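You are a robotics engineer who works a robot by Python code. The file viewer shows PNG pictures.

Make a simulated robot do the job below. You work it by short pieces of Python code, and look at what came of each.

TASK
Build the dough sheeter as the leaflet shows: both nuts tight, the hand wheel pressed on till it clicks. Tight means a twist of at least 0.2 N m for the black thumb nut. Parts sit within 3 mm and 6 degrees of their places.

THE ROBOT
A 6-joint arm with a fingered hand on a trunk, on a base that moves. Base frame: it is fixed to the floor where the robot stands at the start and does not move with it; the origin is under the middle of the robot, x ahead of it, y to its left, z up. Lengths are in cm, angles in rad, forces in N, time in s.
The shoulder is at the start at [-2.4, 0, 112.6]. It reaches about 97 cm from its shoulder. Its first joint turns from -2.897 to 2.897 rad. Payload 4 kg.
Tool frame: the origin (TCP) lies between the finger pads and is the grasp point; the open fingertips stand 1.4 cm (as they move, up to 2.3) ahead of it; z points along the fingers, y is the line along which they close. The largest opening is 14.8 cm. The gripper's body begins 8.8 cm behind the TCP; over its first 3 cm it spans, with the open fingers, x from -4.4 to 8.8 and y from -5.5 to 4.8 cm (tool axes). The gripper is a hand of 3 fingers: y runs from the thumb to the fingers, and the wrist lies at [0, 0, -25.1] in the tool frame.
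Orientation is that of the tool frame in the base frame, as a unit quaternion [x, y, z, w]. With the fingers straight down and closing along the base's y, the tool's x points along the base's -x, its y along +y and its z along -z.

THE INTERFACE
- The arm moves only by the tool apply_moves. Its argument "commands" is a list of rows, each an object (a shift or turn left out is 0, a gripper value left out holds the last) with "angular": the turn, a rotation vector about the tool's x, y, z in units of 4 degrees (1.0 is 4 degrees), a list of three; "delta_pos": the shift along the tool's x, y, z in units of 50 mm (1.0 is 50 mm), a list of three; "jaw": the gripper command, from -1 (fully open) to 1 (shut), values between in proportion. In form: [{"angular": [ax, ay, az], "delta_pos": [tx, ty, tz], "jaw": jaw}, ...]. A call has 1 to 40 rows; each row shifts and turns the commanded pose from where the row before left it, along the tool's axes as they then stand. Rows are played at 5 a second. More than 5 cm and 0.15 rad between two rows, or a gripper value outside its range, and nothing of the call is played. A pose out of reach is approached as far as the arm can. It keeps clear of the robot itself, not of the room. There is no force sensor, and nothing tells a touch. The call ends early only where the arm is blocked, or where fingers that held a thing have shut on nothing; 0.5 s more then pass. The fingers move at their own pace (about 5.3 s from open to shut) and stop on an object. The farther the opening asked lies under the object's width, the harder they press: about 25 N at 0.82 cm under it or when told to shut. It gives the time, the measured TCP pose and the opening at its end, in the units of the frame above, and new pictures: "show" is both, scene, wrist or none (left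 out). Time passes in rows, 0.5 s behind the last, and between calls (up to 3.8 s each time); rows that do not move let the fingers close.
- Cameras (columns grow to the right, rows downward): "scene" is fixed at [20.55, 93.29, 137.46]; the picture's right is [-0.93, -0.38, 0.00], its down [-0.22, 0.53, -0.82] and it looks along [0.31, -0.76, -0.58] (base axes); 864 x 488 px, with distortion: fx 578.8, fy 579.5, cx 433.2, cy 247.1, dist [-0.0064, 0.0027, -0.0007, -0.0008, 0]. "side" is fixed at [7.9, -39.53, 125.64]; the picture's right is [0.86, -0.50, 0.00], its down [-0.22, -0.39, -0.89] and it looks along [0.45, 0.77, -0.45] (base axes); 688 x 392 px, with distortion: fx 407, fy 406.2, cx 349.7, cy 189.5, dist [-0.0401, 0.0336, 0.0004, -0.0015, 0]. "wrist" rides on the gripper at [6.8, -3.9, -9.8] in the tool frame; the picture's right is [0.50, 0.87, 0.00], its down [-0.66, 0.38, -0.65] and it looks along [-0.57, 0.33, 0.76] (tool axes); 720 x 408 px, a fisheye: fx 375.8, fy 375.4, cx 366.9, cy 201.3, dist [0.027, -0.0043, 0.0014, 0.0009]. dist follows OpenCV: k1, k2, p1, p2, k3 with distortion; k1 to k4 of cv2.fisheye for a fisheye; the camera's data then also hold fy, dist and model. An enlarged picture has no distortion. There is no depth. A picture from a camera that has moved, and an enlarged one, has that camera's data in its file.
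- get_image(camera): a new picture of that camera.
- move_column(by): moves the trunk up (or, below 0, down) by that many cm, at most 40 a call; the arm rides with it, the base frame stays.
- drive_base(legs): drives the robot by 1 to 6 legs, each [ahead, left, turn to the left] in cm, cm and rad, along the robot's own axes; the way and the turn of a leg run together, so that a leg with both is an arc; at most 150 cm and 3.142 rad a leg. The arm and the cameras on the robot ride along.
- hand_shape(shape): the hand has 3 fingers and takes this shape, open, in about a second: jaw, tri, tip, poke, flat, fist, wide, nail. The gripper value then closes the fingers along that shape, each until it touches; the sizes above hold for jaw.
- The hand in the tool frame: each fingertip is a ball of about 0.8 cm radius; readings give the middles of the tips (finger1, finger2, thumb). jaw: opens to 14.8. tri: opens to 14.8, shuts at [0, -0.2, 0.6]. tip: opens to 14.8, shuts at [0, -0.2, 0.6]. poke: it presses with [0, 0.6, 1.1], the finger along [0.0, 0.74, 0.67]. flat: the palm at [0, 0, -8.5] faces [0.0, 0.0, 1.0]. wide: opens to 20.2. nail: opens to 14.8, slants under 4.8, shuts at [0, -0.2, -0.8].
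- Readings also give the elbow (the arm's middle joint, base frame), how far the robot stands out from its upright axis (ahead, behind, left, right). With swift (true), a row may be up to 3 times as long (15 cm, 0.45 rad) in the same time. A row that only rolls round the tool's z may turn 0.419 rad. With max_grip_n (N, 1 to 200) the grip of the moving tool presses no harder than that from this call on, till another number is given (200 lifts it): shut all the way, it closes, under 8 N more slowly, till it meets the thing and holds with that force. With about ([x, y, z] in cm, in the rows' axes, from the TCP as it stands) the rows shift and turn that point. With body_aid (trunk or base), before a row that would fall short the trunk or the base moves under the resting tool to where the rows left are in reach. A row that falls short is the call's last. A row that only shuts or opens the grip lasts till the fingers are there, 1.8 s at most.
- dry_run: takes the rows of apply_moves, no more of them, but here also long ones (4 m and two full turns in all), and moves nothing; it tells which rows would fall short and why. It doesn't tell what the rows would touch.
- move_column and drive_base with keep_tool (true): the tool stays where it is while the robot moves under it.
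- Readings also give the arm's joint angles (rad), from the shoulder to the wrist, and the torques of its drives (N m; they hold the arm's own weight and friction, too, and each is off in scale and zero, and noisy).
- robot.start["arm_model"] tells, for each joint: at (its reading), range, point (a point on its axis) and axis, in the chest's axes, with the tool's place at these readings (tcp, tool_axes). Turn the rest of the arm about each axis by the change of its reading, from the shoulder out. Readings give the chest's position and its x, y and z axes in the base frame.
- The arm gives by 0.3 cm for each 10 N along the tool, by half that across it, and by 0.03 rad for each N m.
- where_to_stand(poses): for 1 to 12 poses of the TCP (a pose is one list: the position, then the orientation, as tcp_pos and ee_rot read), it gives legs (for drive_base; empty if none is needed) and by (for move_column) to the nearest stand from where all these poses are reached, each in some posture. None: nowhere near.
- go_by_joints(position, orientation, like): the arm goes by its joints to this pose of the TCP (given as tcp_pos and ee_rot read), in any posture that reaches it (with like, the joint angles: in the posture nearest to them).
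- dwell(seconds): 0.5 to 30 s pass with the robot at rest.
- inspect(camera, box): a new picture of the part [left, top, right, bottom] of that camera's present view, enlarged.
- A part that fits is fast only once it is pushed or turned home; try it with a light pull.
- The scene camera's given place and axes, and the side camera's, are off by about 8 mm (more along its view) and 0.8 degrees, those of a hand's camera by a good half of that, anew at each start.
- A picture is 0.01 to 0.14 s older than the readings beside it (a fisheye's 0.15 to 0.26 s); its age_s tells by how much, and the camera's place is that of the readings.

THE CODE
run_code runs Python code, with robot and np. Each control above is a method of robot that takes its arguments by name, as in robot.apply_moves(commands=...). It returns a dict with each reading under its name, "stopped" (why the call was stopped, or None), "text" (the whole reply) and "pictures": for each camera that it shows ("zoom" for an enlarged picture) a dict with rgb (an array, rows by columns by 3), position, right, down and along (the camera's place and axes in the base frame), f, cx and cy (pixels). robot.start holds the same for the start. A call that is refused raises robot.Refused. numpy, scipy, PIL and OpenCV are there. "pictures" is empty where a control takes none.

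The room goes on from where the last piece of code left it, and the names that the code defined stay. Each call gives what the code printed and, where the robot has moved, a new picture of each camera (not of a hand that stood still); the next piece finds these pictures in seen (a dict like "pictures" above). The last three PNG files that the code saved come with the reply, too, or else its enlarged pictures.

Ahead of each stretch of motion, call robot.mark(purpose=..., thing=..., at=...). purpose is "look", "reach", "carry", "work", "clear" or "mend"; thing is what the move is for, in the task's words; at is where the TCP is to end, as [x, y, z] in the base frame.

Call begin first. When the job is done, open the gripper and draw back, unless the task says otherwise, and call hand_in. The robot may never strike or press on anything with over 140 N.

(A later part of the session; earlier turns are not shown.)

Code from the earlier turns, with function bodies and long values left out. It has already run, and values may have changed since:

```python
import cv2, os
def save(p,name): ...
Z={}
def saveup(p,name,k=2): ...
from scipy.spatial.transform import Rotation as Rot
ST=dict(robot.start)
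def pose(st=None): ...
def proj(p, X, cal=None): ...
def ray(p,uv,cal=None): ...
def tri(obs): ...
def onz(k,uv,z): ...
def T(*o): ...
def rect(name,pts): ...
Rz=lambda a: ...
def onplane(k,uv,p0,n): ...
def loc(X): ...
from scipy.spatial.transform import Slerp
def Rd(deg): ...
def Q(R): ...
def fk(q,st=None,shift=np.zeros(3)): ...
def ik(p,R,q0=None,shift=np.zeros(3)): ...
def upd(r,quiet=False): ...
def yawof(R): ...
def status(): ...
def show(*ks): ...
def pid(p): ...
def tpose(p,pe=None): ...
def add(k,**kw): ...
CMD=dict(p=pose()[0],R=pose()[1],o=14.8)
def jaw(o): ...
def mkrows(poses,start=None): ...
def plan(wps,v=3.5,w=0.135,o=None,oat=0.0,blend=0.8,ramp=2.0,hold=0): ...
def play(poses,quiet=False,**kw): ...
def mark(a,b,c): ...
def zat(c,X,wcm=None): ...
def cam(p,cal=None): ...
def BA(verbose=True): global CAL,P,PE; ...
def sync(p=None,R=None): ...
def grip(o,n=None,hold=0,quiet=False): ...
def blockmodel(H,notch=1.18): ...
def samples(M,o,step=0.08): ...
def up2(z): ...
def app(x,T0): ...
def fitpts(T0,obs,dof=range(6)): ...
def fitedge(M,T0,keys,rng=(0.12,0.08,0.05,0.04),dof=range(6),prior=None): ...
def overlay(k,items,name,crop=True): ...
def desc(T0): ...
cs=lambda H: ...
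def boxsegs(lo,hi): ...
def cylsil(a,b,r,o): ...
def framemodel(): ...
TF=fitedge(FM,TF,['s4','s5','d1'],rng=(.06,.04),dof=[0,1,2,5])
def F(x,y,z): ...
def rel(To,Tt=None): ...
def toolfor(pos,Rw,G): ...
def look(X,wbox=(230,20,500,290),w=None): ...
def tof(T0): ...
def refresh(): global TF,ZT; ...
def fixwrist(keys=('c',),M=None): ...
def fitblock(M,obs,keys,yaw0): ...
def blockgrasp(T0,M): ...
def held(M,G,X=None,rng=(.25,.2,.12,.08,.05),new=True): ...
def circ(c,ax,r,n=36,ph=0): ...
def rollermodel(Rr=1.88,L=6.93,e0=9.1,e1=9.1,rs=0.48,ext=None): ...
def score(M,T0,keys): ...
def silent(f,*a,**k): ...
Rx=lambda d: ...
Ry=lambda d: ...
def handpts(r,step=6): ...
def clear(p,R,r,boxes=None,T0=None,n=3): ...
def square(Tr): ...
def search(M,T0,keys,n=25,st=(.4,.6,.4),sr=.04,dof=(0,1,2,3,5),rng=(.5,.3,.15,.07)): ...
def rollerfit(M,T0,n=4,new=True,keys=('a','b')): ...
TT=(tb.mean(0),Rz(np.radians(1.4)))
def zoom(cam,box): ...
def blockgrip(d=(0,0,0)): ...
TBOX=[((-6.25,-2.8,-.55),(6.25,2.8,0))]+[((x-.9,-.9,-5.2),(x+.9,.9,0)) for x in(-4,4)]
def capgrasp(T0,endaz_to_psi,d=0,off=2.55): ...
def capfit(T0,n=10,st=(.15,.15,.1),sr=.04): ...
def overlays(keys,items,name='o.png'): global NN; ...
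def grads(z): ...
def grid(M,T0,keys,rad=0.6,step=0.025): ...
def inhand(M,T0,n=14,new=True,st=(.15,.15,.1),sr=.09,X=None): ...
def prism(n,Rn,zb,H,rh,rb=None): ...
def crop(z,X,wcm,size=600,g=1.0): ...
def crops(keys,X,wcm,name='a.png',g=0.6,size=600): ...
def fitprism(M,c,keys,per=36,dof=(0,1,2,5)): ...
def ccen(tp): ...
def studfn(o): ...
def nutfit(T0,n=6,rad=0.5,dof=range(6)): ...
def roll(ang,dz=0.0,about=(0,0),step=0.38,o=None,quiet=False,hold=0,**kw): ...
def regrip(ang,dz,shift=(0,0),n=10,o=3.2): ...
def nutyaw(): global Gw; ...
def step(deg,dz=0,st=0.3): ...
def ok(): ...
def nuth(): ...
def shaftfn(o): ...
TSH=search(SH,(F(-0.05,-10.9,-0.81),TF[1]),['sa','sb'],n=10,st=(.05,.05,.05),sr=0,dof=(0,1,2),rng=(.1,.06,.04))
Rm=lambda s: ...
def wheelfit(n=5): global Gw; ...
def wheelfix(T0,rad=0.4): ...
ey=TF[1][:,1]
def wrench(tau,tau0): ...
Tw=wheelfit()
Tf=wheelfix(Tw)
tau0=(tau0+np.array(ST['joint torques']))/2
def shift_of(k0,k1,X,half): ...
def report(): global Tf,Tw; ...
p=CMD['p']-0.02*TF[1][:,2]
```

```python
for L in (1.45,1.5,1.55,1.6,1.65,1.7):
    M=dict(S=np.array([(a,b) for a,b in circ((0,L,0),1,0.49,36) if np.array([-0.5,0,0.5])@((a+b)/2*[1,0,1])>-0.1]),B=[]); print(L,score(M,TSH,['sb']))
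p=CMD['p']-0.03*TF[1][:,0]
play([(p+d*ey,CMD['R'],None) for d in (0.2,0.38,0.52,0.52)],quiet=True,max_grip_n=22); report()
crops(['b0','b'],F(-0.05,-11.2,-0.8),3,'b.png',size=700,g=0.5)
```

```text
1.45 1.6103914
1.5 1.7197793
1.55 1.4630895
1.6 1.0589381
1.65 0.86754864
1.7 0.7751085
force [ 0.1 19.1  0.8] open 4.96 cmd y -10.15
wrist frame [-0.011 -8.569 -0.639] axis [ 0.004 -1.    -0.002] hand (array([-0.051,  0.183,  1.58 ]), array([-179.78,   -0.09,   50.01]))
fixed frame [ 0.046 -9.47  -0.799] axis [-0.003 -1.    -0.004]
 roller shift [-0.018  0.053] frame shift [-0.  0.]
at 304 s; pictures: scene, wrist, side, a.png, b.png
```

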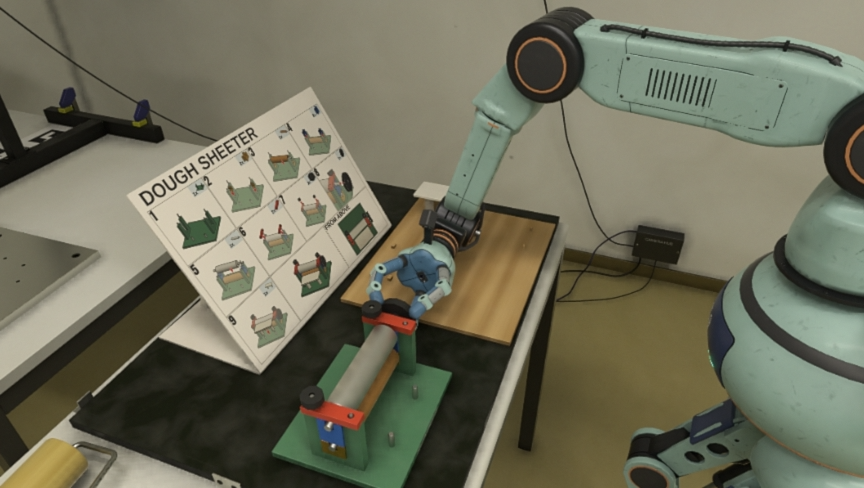

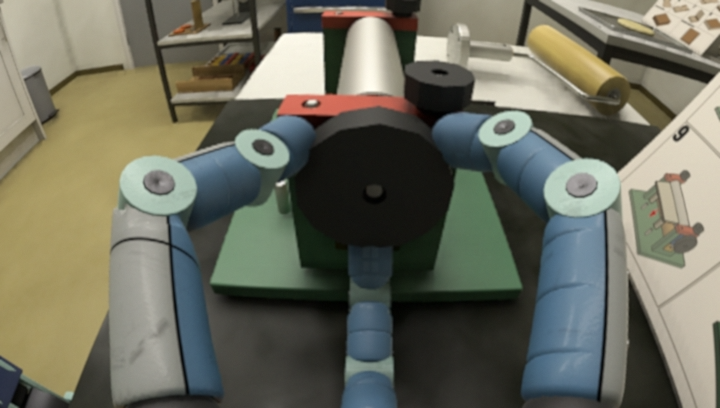

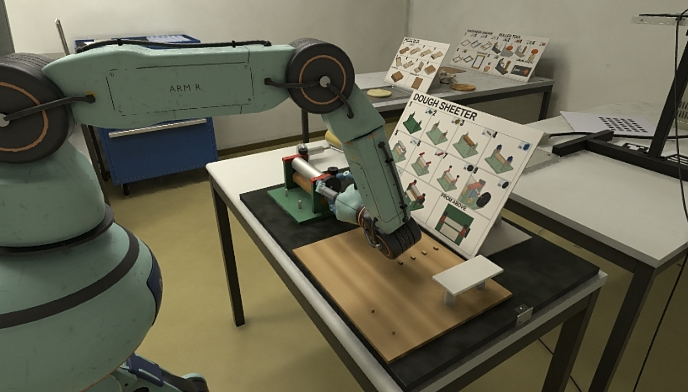

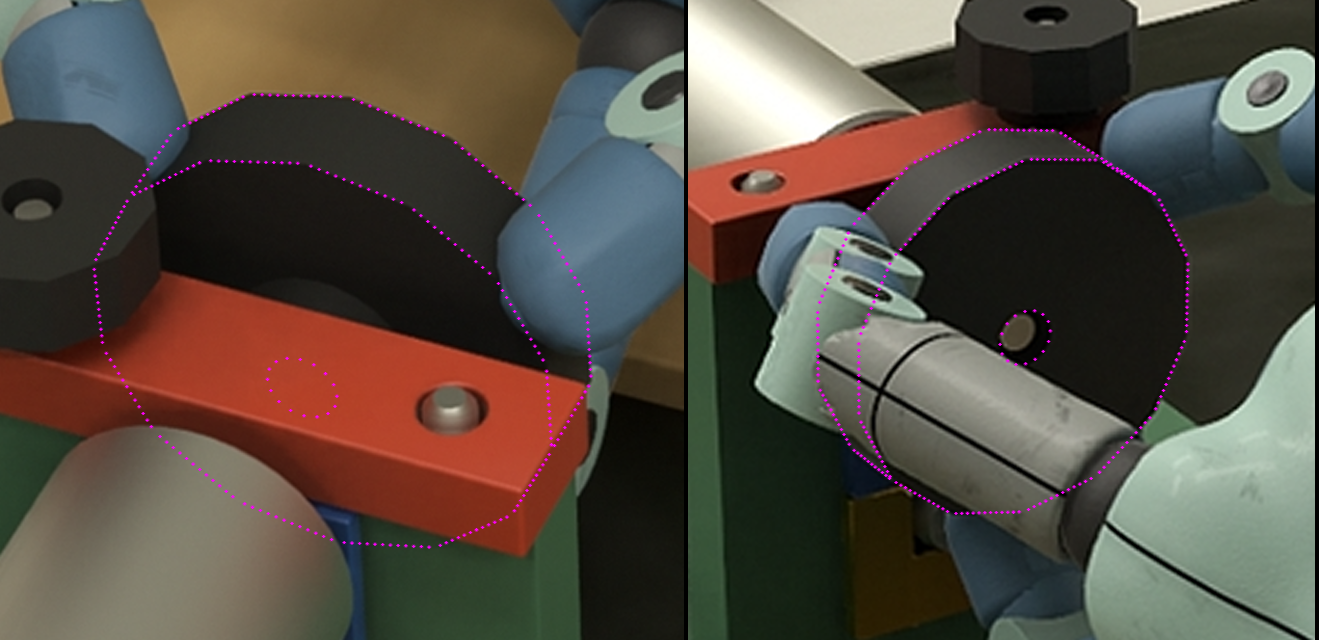

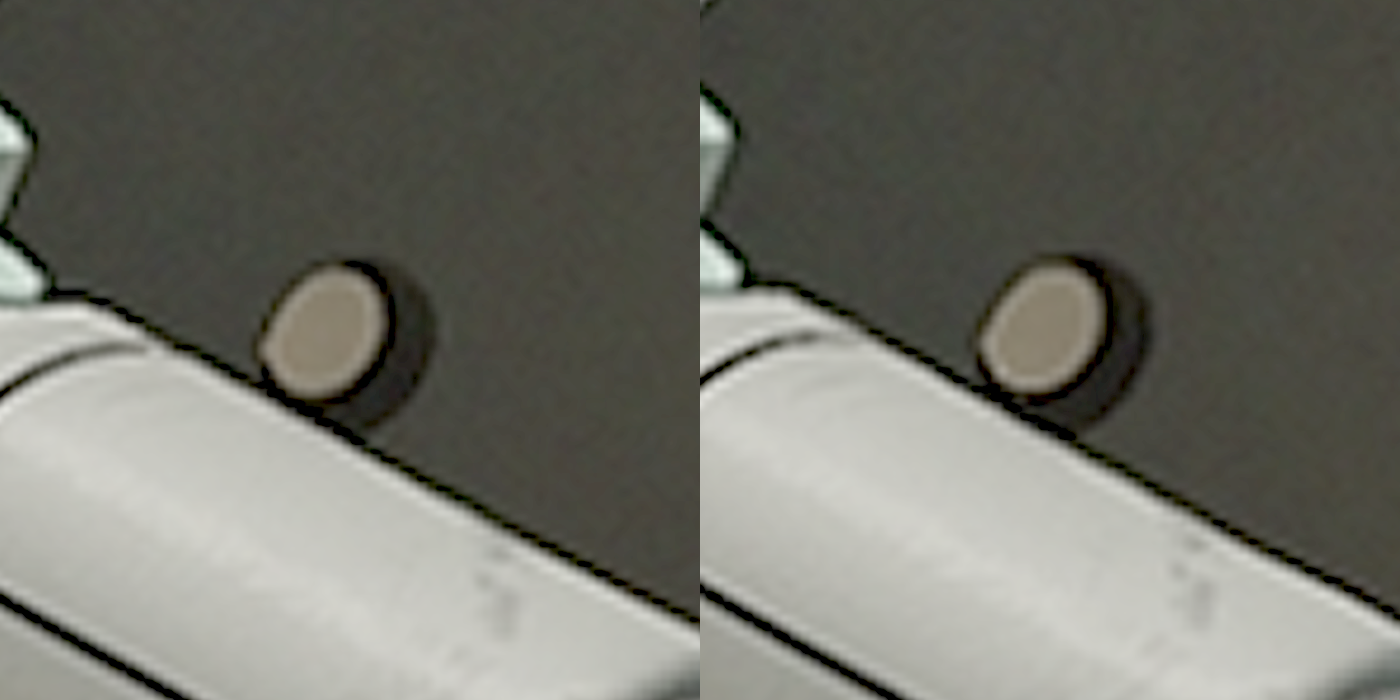

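```python
p=CMD['p']+0.03*TF[1][:,0]
play([(p-d*ey,CMD['R'],None) for d in (0.35,0.7,1.0,1.25,1.45,1.65,1.65)],quiet=True); report()
crops(['b0','b'],F(-0.05,-11.2,-0.8),3,'b.png',size=700,g=0.5); crops(['r0','r1'],F(0,8.5,-0.3),6,'c.png',size=700,g=0.8)
```

```text
force [ 0.5 -4.2 -0.3] open 4.97 cmd y -11.8
wrist frame [  0.02  -10.076  -0.634] axis [-0.003 -1.    -0.004] hand (array([-0.046,  0.182,  1.723]), array([-179.73,    0.33,   49.9 ]))
fixed frame [-0.068 -9.784 -0.803] axis [-0.003 -1.     0.   ]
 roller shift [-0.083 -0.237] frame shift [-0.  0.]
at 306 s; pictures: scene, wrist, side, a.png, b.png, c.png
```

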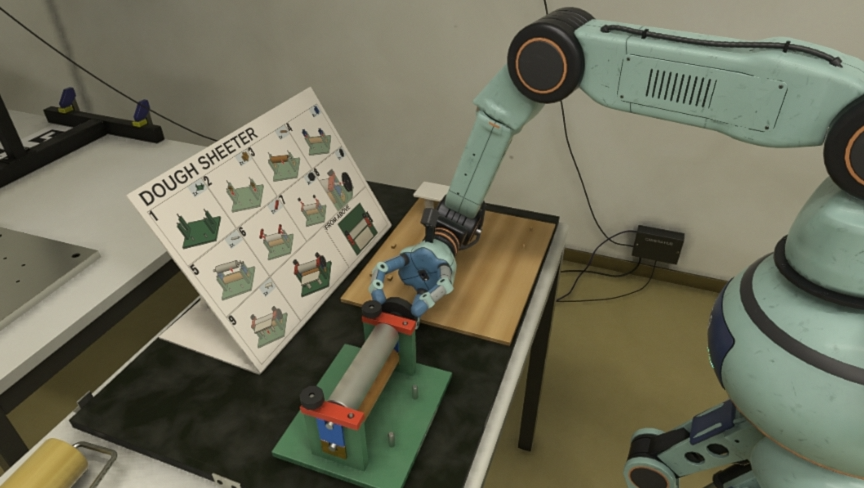

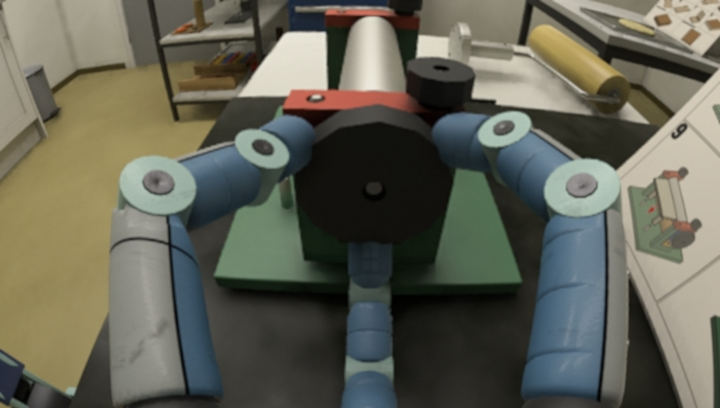

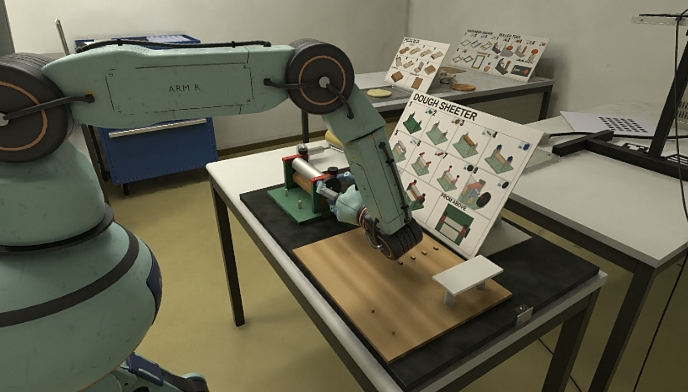

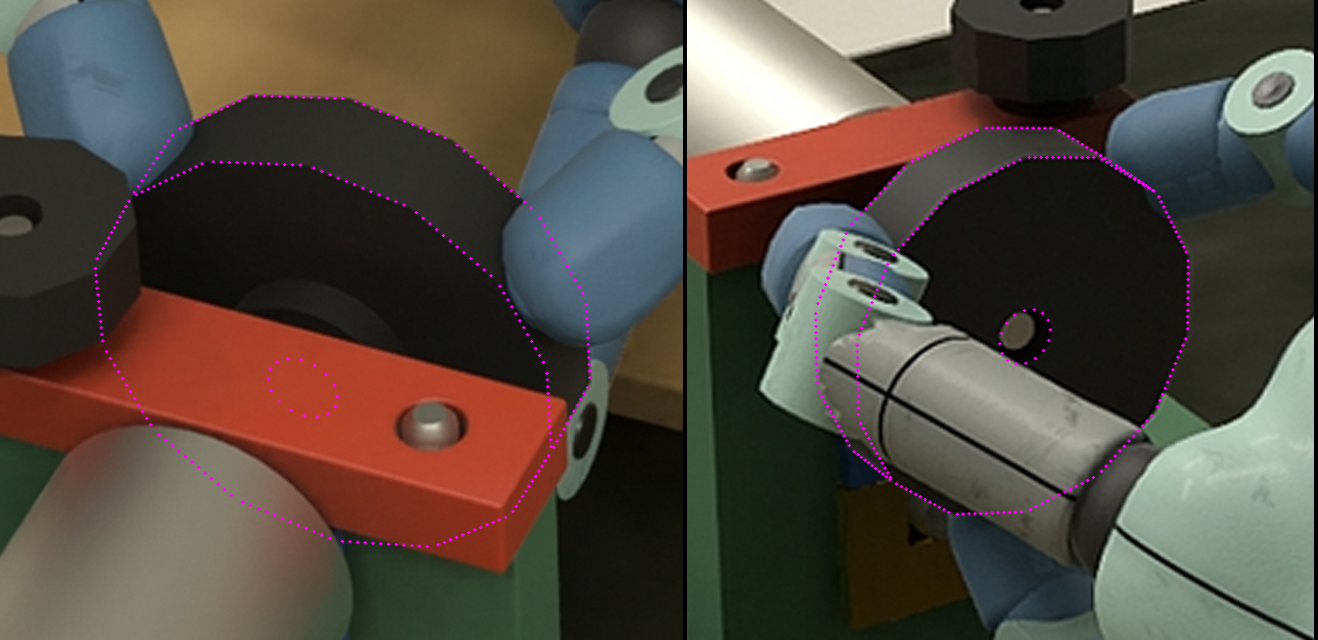

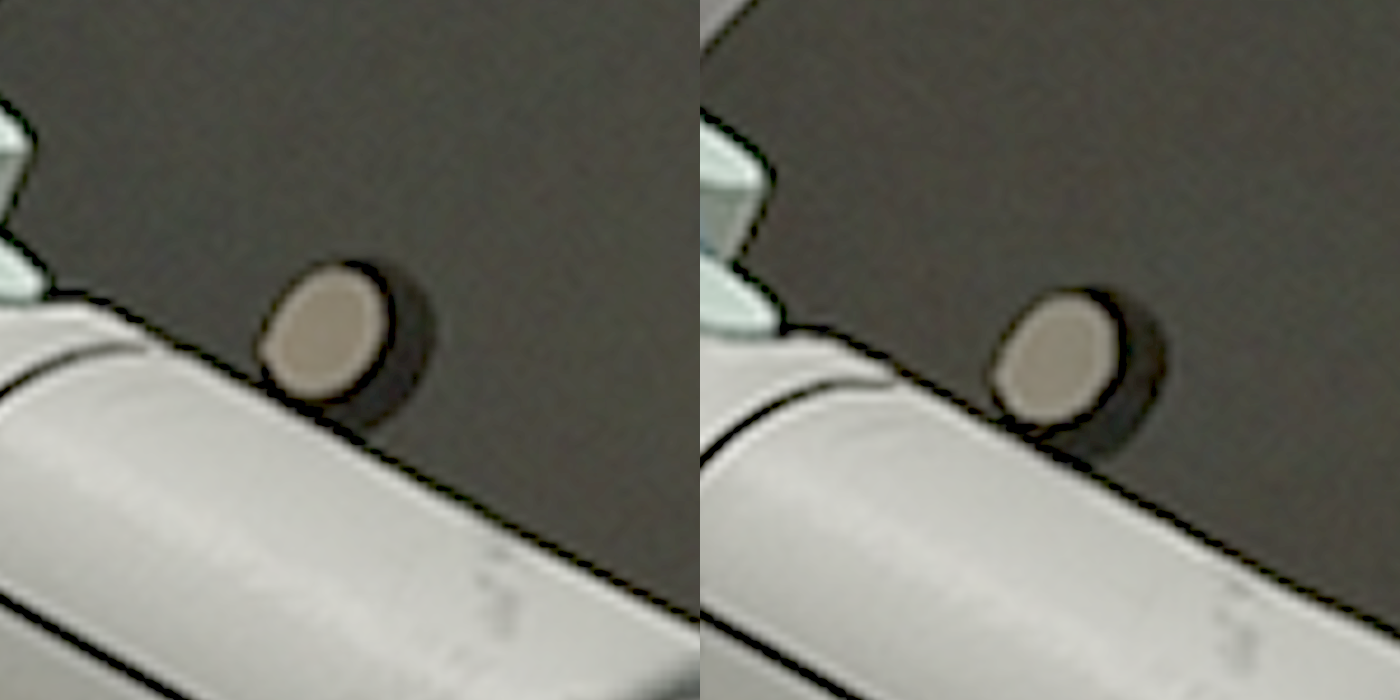

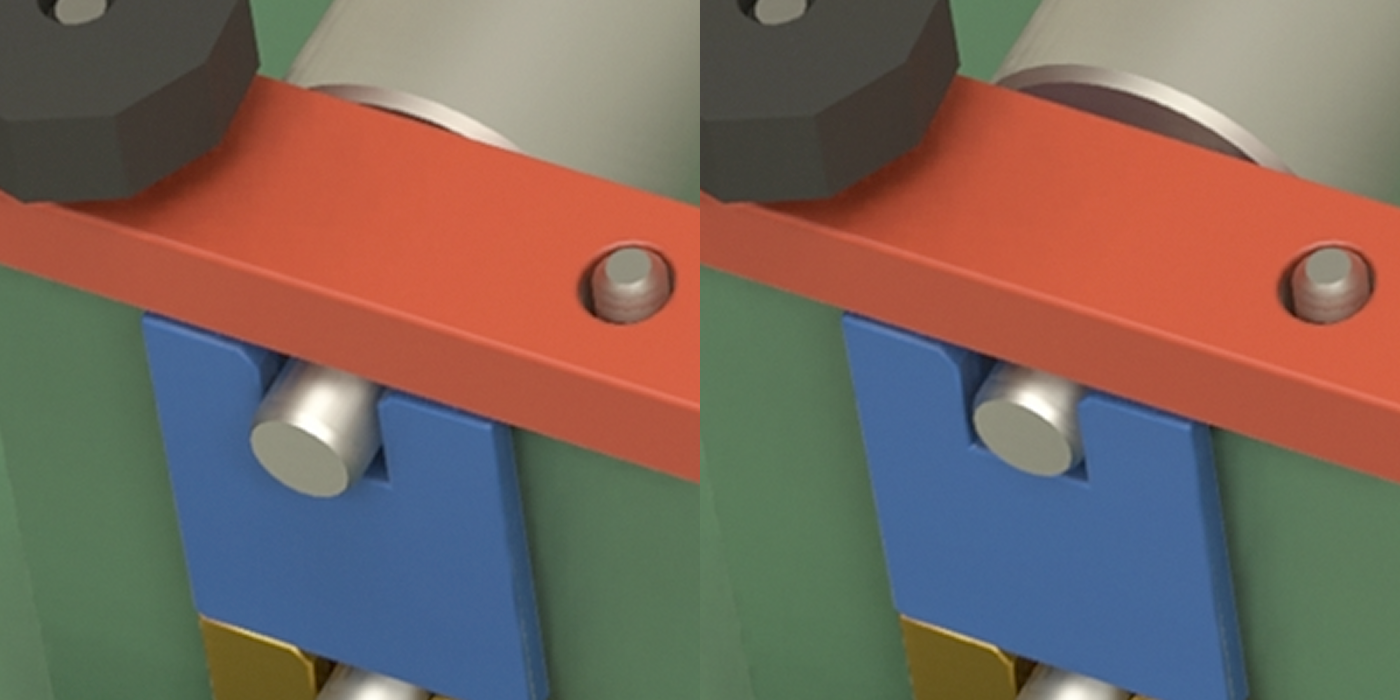

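```python
p=CMD['p']+0.04*TF[1][:,0]
play([(p+d*ey,CMD['R'],None) for d in (0.25,0.48,0.48)],quiet=True,max_grip_n=10); report()
def tabmodel(L=6.2,W=2.75,th=0.55,Ht=5.17,lx=4.0,ly=0.0,rl=0.85):
    lo,hi=np.array([-L,-W,-th]),np.array([L,W,0.])
    def fn(o):
        S=[]
        for s in (-1,1):
            c=np.array([s*lx,ly,-Ht]); S+=cylsil(c+[0,0,.05],(s*lx,ly,-th-.05),rl,o)
            S+=[(a,b) for a,b in circ(c,2,rl,28) if (o-c)@((a+b)/2-c)>0]
        return S
    return dict(S=np.array(boxsegs(lo,hi)),B=np.array([(lo,hi)]),fn=fn)
TM=tabmodel()
Z['ta']=zat('scene',TT[0]+[0,0,-2],18); Z['tb']=zat('side',TT[0]+[0,0,-2],19)
t=search(TM,TT,['ta','tb'],n=4,st=(.03,.03,.03),sr=.005,dof=(0,1,2,5),rng=(.12,.07,.04)); print(desc(t),desc(TT)); overlays(['ta','tb'],[(TM,t)],'b.png')
```

```text
force [0.5 1.7 0.1] open 4.95 cmd y -11.32
wrist frame [ 0.029 -9.587 -0.646] axis [ 0.003 -1.    -0.004] hand (array([-0.071,  0.16 ,  1.732]), array([-179.68,    0.  ,   50.29]))
fixed frame [ 0.027 -9.7   -0.803] axis [ 0.002 -1.    -0.003]
 roller shift [-0.076 -0.163] frame shift [-0.  0.]
scores [np.float32(0.944), np.float32(0.944), np.float32(0.944), np.float32(0.943)]
(array([55.575,  0.151, 79.753]), array([0.  , 0.  , 1.54])) (array([55.616,  0.168, 79.739]), array([0. , 0. , 1.4]))
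at 307 s; pictures: scene, wrist, side, a.png, b.png
```

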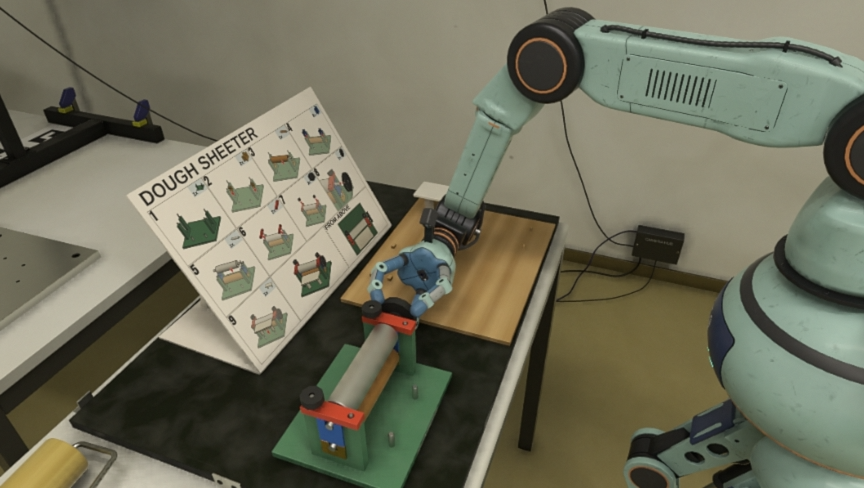

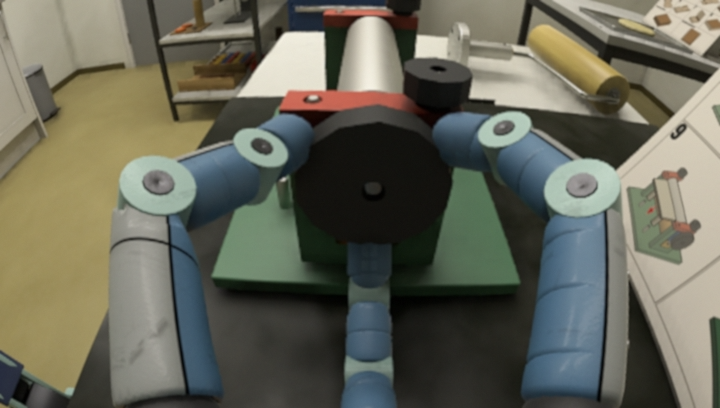

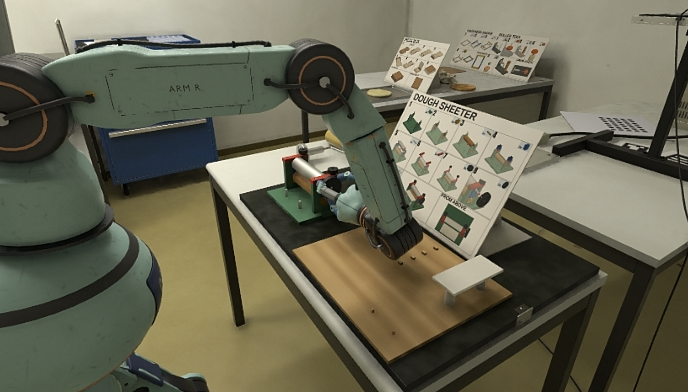

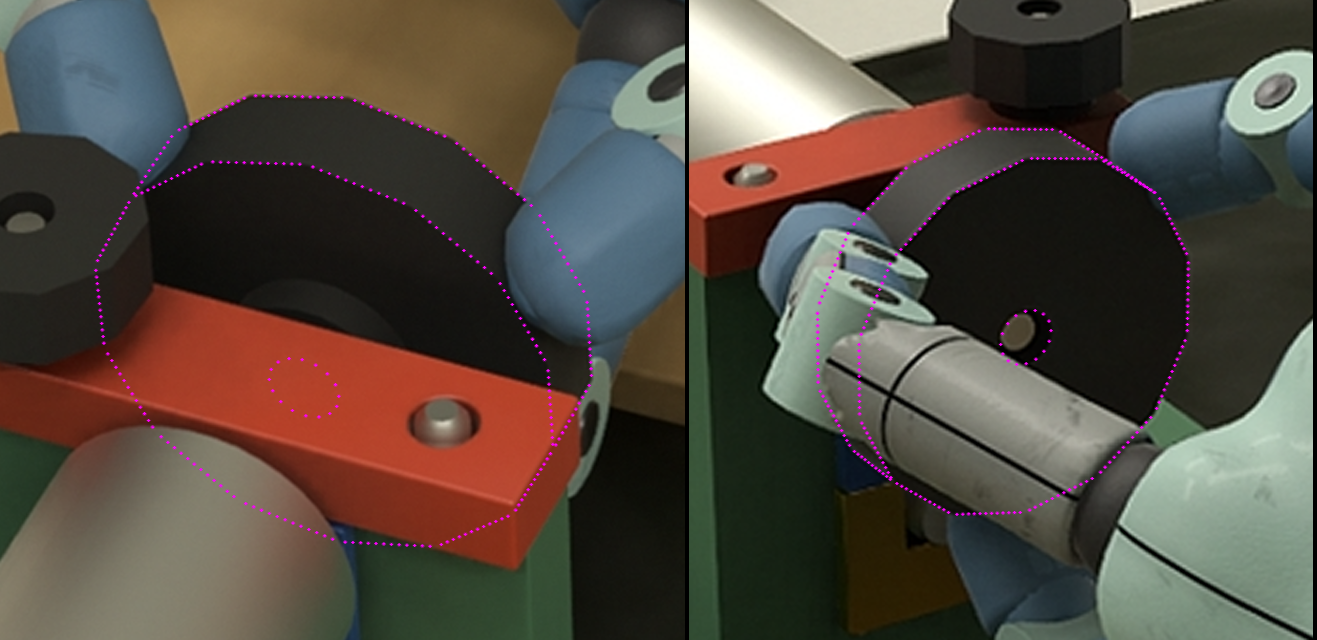

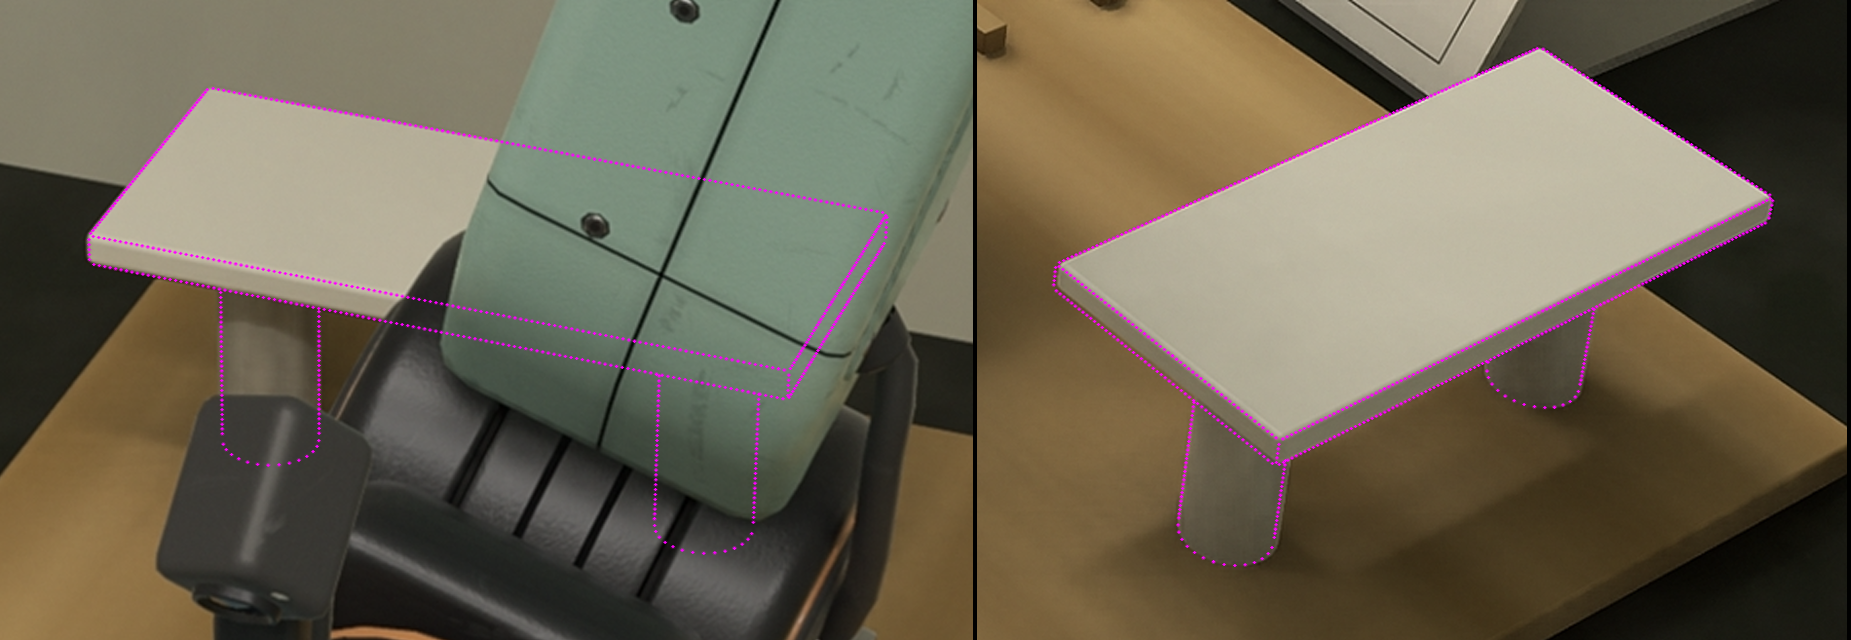

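```python
TT=((t[0]+TT[0])/2,Rz(np.radians(1.47)))
RT=Rd(1.47-180); gT=TT[0]+4.1*TT[1][:,1]+[0.06,0.03,0.33]
p0,R0_=CMD['p'].copy(),CMD['R'].copy(); sl=Slerp([0,1],Rot.from_matrix([R0_,RT])); Rs=lambda s: sl(s).as_matrix()
ps=plan([(p0-2.2*ey,None,1.2),(p0-4.5*ey+[0,0,2.5],Rs(0.14)),((51,20,88.5),Rs(0.6)),(gT+[0,0.5,6.5],RT),(gT+[0,0,2.0],RT,1.6)],w=0.135,o=14.8,oat=0.25,ramp=1.5,hold=2)
print(len(ps),robot.dry_run(commands=mkrows(ps))['text'][:200])
r_=4.1
for q,R,o in ps:
    if o: r_=min(8.2,r_+0.3)
    wr=q-25.1*R[:,2]; X=(wr-TT[0])@TT[1]; dw=np.linalg.norm(np.maximum(0,np.abs(X)-[6.2,2.75,0]))
    print(q.round(1),round(r_,1),'low %.1f'%min((q+R@c)[2]-rad for c,rad,nm in handpts(r_)),'wrist-table %.1f'%dw,clear(q,R,r_,TBOX,TT,1),'maxx %.1f'%max((q+R@c)[0]+rad for c,rad,nm in handpts(r_)))
```

```text
22 every row is in reach
fingertips at the last pose, as now bent (base frame): [[58.4, 2.6, 81.4], [52.7, 2.4, 81.5], [55.4, 7.2, 81.4]]
[48.2 37.8 82.8] 4.1 low 75.7 wrist-table 10.4 [('palm', 24.13)] maxx 54.8
[48.2 36.6 82.8] 4.1 low 75.8 wrist-table 9.4 [('palm', 22.94)] maxx 54.8
[48.3 35.5 83.4] 4.1 low 76.6 wrist-table 9.2 [('palm', 21.63)] maxx 54.8
[48.4 34.2 84.6] 4.1 low 78.3 wrist-table 11.1 [('palm', 20.41)] maxx 54.8
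[48.6 32.6 85.5] 4.1 low 79.8 wrist-table 13.7 [('palm', 19.04)] maxx 55.0
[49.  30.5 86. ] 4.4 low 80.9 wrist-table 16.3 [('palm', 17.55)] maxx 55.3
[49.4 28.3 86.5] 4.7 low 81.3 wrist-table 19.1 [('palm', 16.42)] maxx 55.7
[49.8 26.2 87. ] 5.0 low 81.8 wrist-table 21.9 [('palm', 15.72)] maxx 56.1
[50.2 24.  87.5] 5.3 low 82.4 wrist-table 24.5 [('f2 knuckle', 14.68)] maxx 56.6
[50.6 21.9 88.1] 5.6 low 83.1 wrist-table 27.0 [('f2 knuckle', 13.45)] maxx 57.1
[51.2 19.6 88.3] 5.9 low 83.7 wrist-table 29.0 [('f2 knuckle', 12.41)] maxx 57.9
[51.9 17.  88.1] 6.2 low 83.9 wrist-table 30.3 [('f2 distal', 10.75)] maxx 58.9
[52.7 14.2 87.8] 6.5 low 84.0 wrist-table 31.2 [('f2 link2', 8.36)] maxx 59.9
[53.5 11.5 87.4] 6.8 low 84.3 wrist-table 31.8 [('f2 link2', 6.31)] maxx 60.9
[54.4  8.8 87.1] 7.1 low 84.6 wrist-table 32.1 [('f2 link2', 5.15)] maxx 62.1
[55.1  6.2 86.7] 7.4 low 84.8 wrist-table 32.0 [('f2 link2', 5.09)] maxx 63.7
[55.5  4.8 85.7] 7.7 low 84.2 wrist-table 31.1 [('f2 link2', 4.46)] maxx 64.5
[55.6  4.5 84.2] 8.0 low 82.7 wrist-table 29.6 [('f2 link2', 3.01)] maxx 64.5
[55.6  4.3 82.6] 8.2 low 81.1 wrist-table 28.0 [('f2 link2', 1.54)] maxx 64.5
[55.6  4.3 82.1] 8.2 low 80.6 wrist-table 27.5 [('f2 link2', 1.05)] maxx 64.5
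[55.6  4.3 82.1] 8.2 low 80.6 wrist-table 27.5 [('f2 link2', 1.05)] maxx 64.5
[55.6  4.3 82.1] 8.2 low 80.6 wrist-table 27.5 [('f2 link2', 1.05)] maxx 64.5
at 307 s; pictures: scene, wrist, side
```

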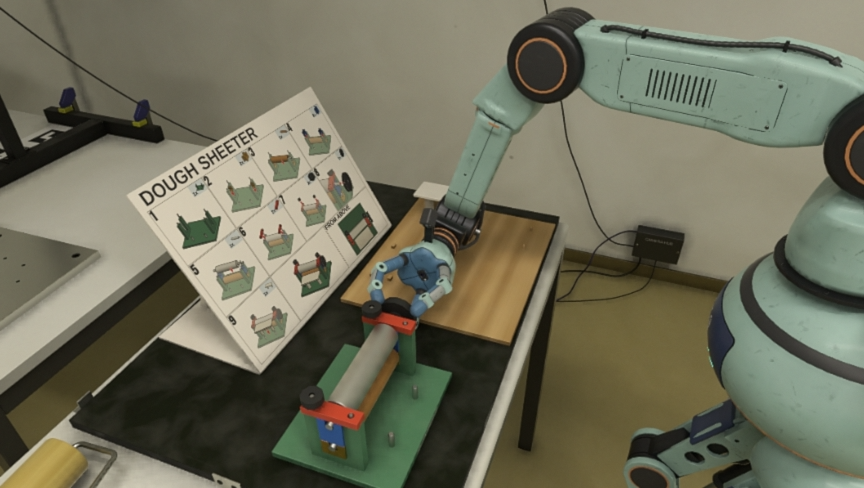

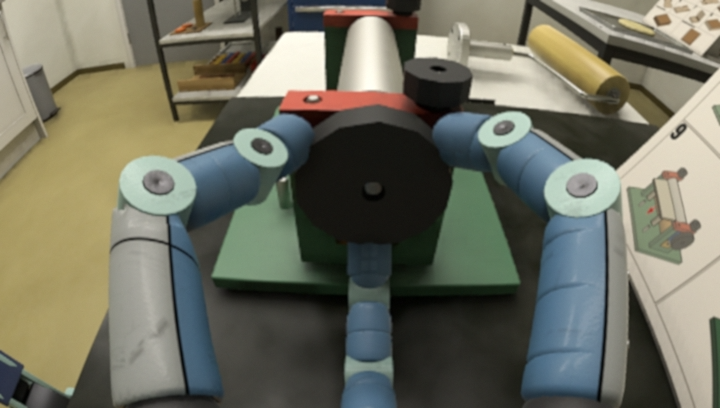

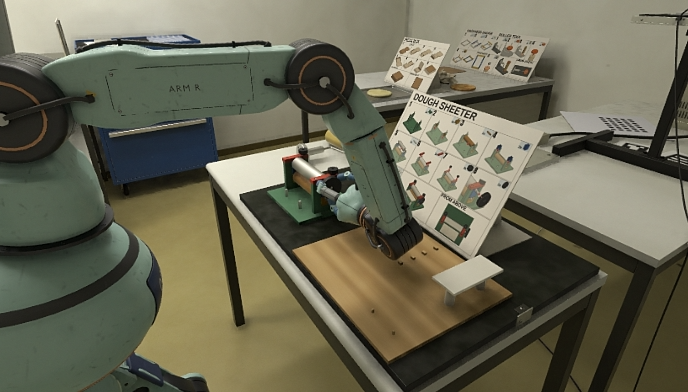

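```python
mark('clear','hand wheel',p0-3*ey)
grip(6.5,quiet=True)
mark('reach','white table',gT)
play(ps)
def tablook(X):
    Z['a']=zat('scene',X+[0,0,-1.5],19); Z['b']=zat('side',X+[0,0,-1.5],20); Z['c']=zoom('wrist',(250,60,610,400))
tablook(TT[0])
Tf=search(TM,TT,['a','b'],n=3,st=(.03,.03,.03),sr=.005,dof=(0,1,2,5),rng=(.12,.07,.04))
Tw=search(TM,TT,['c'],n=6,st=(.1,.1,.1),sr=.01,dof=(0,1,2,5),rng=(.3,.2,.12,.07,.04)); Gw=rel(Tw)
print(desc(Tf),desc(Tw)); print('tips in part',(np.array(ST['fingertips'])-Gw[0])@Gw[1])
overlays(['a','b'],[(TM,Tf)],'a.png'); overlay('c',[(TM,Tw)],'b.png',crop=False);
```

```text
t 312.1 stopped None tcp [55.53  4.05 82.12] yaw -178.17 zaxis [-0.004  0.002 -1.   ] open 14.81 
 tips [[7.14, 4.05, 0.53], [-7.14, 4.09, 0.6], [-0.02, -8.16, 0.57]] 
 q [0.326, 0.904, 0.0, 1.319, 0.059, 0.798, 1.173] tau [0.72, -23.55, 0.03, -6.33, 0.1, -0.02, -0.1] chest [-5.4, 23.97, 113.11]
 rows 22 err [-0.02  -0.238  0.044] [0.112 0.231 0.363]
scores [np.float32(0.961), np.float32(0.961), np.float32(0.961)]
scores [np.float32(1.145), np.float32(1.145), np.float32(1.145), np.float32(1.145), np.float32(1.145), np.float32(1.145)]
(array([55.564,  0.138, 79.781]), array([0.  , 0.  , 1.47])) (array([55.794,  0.233, 79.82 ]), array([0.  , 0.  , 1.09]))
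tips in part [[ 7.     0.056  1.725]
 [-7.279 -0.079  1.655]
 [-0.24  12.218  1.685]]
at 312 s; pictures: scene, wrist, side, a.png, b.png
```

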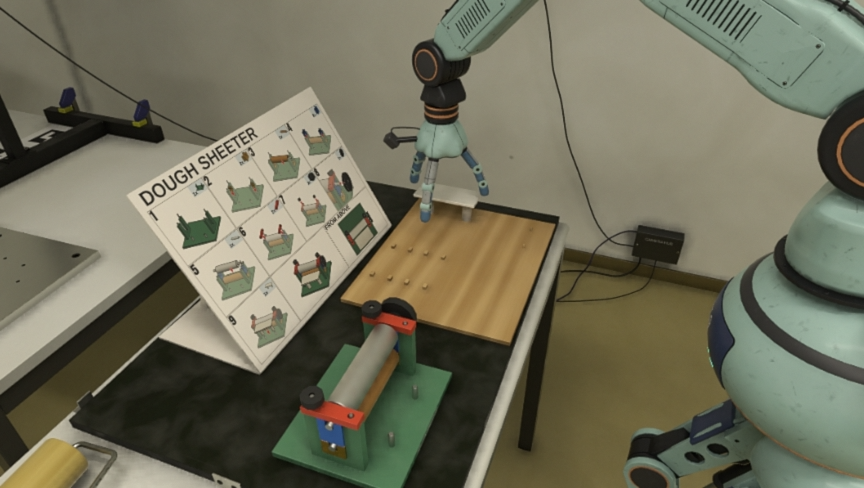

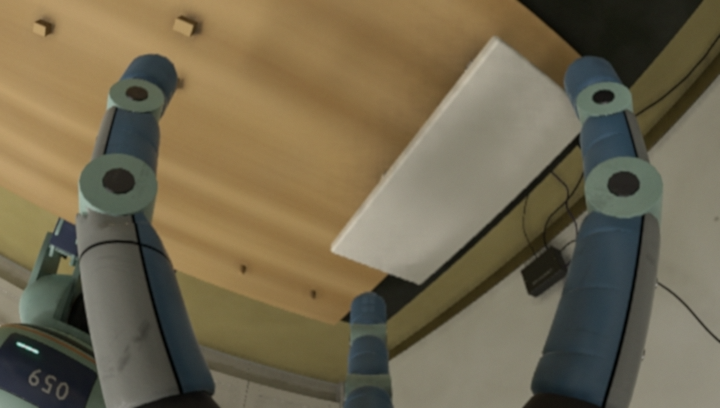

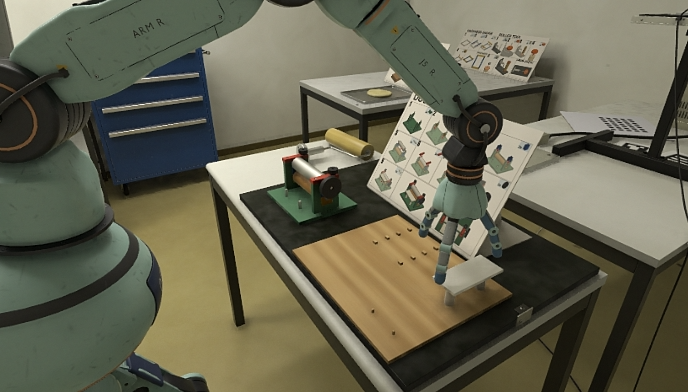

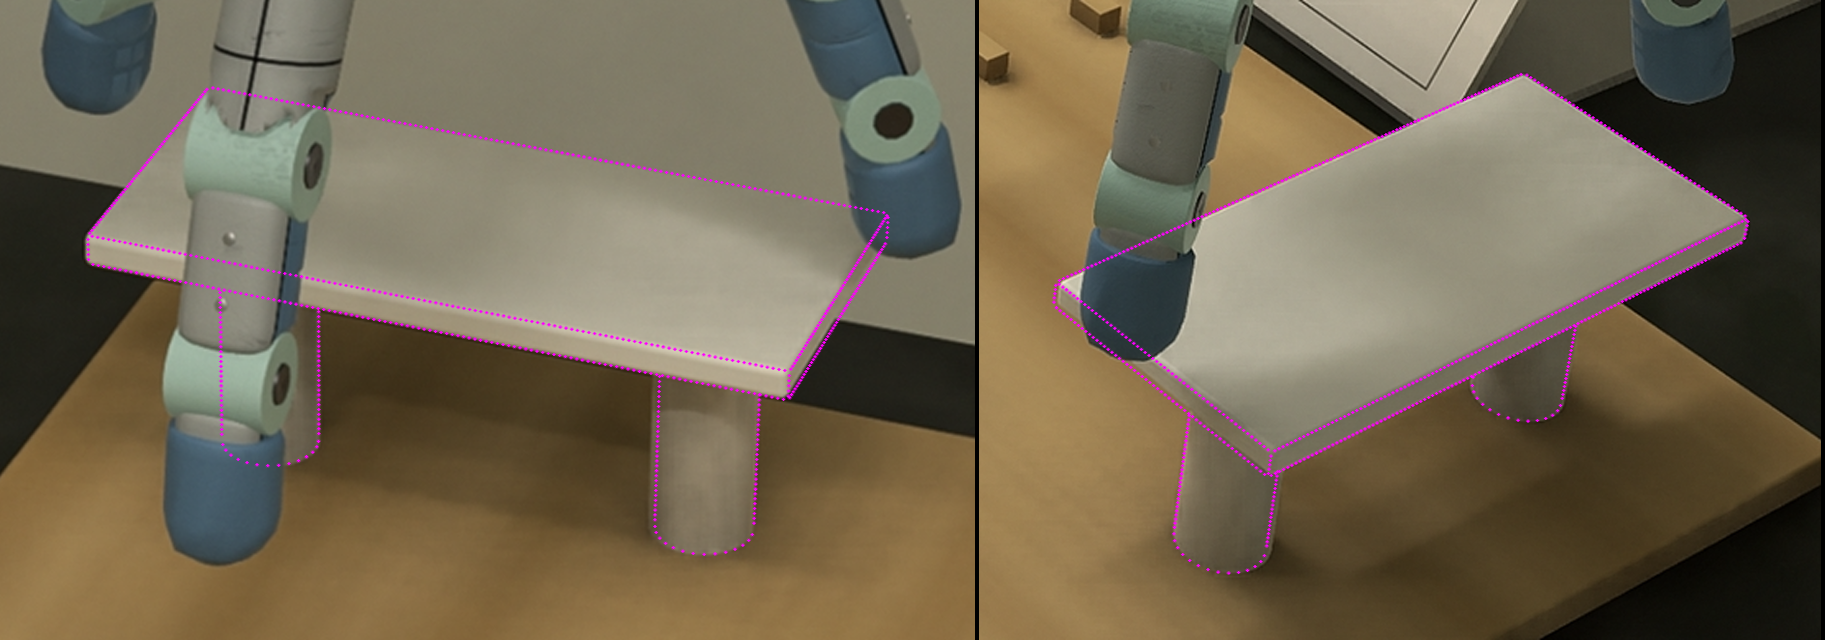

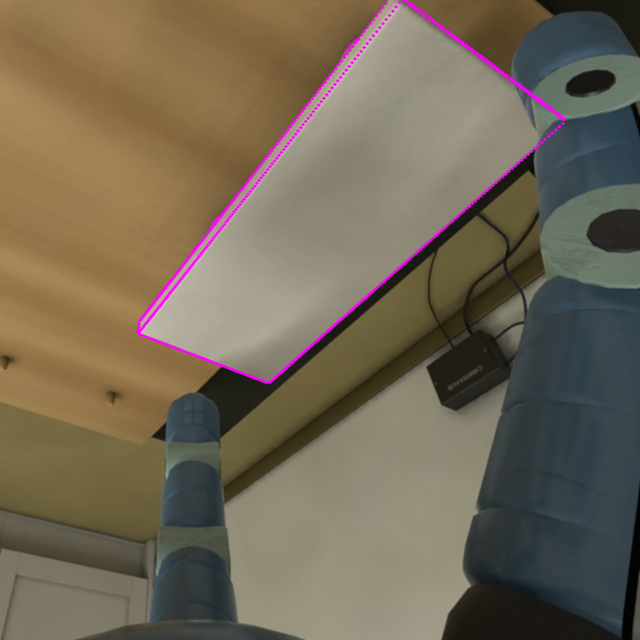

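```python
p=CMD['p']+[0.13,-0.08,0]; R=Rz(np.radians(-0.4))@CMD['R']
play([(p+[0,0,-d],R,None) for d in (0.35,0.8,1.2,1.55,1.8,1.93)],quiet=True)
grip(12.4,4,hold=2)
def tabfit(T0,rad=0.5,n=4,sr=.03):
    global Gw
    tablook(T0[0])
    Tw=silent(search,TM,T0,['c'],n=n,st=(.1,.1,.1),sr=sr,dof=range(6),rng=(.4,.25,.12,.07,.04)); Gw=rel(Tw)
    Tf=grid(TM,Tw,['a','b'],rad=rad); Tf=silent(search,TM,Tf,['a','b'],n=3,st=(.02,.02,.02),sr=.01,dof=range(6),rng=(.2,.12,.07,.04))
    print('wrist',desc(Tw),'hand',desc(Gw)); print('fixed',desc(Tf),'frame',desc(tof(Tf))); print('tips in part',(np.array(ST['fingertips'])-Gw[0])@Gw[1])
    overlays(['a','b'],[(TM,Tf)],'a.png'); overlay('c',[(TM,Tw)],'b.png',crop=False); return Tf,Tw
Tf,Tw=tabfit(Tw)
```

```text
t 319.3 stopped None tcp [55.55  4.08 80.21] yaw -178.85 zaxis [-0.004  0.002 -1.   ] open 14.64 
 tips [[6.91, 3.9, 0.69], [-6.92, 3.83, 0.66], [0.04, -7.72, 0.74]] 
 q [0.325, 0.939, 0.0, 1.307, 0.058, 0.775, 1.183] tau [0.51, -22.97, -0.2, -5.6, 0.16, 0.18, -0.03] chest [-5.41, 23.97, 113.11]
wrist (array([55.734,  0.371, 79.686]), array([-2.75, -0.19,  1.41])) hand (array([-0.018,  3.837,  0.46 ]), array([177.25,   0.19,  -0.34]))
fixed (array([55.498,  0.327, 79.831]), array([-2.85,  0.21,  1.84])) frame (array([  5.515, -49.494,  -3.427]), array([-2.85,  0.21, -0.78]))
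tips in part [[ 6.927 -0.091 -0.258]
 [-6.902  0.056 -0.175]
 [ 0.125 11.557  0.275]]
at 320 s; pictures: scene, wrist, side, a.png, b.png
```

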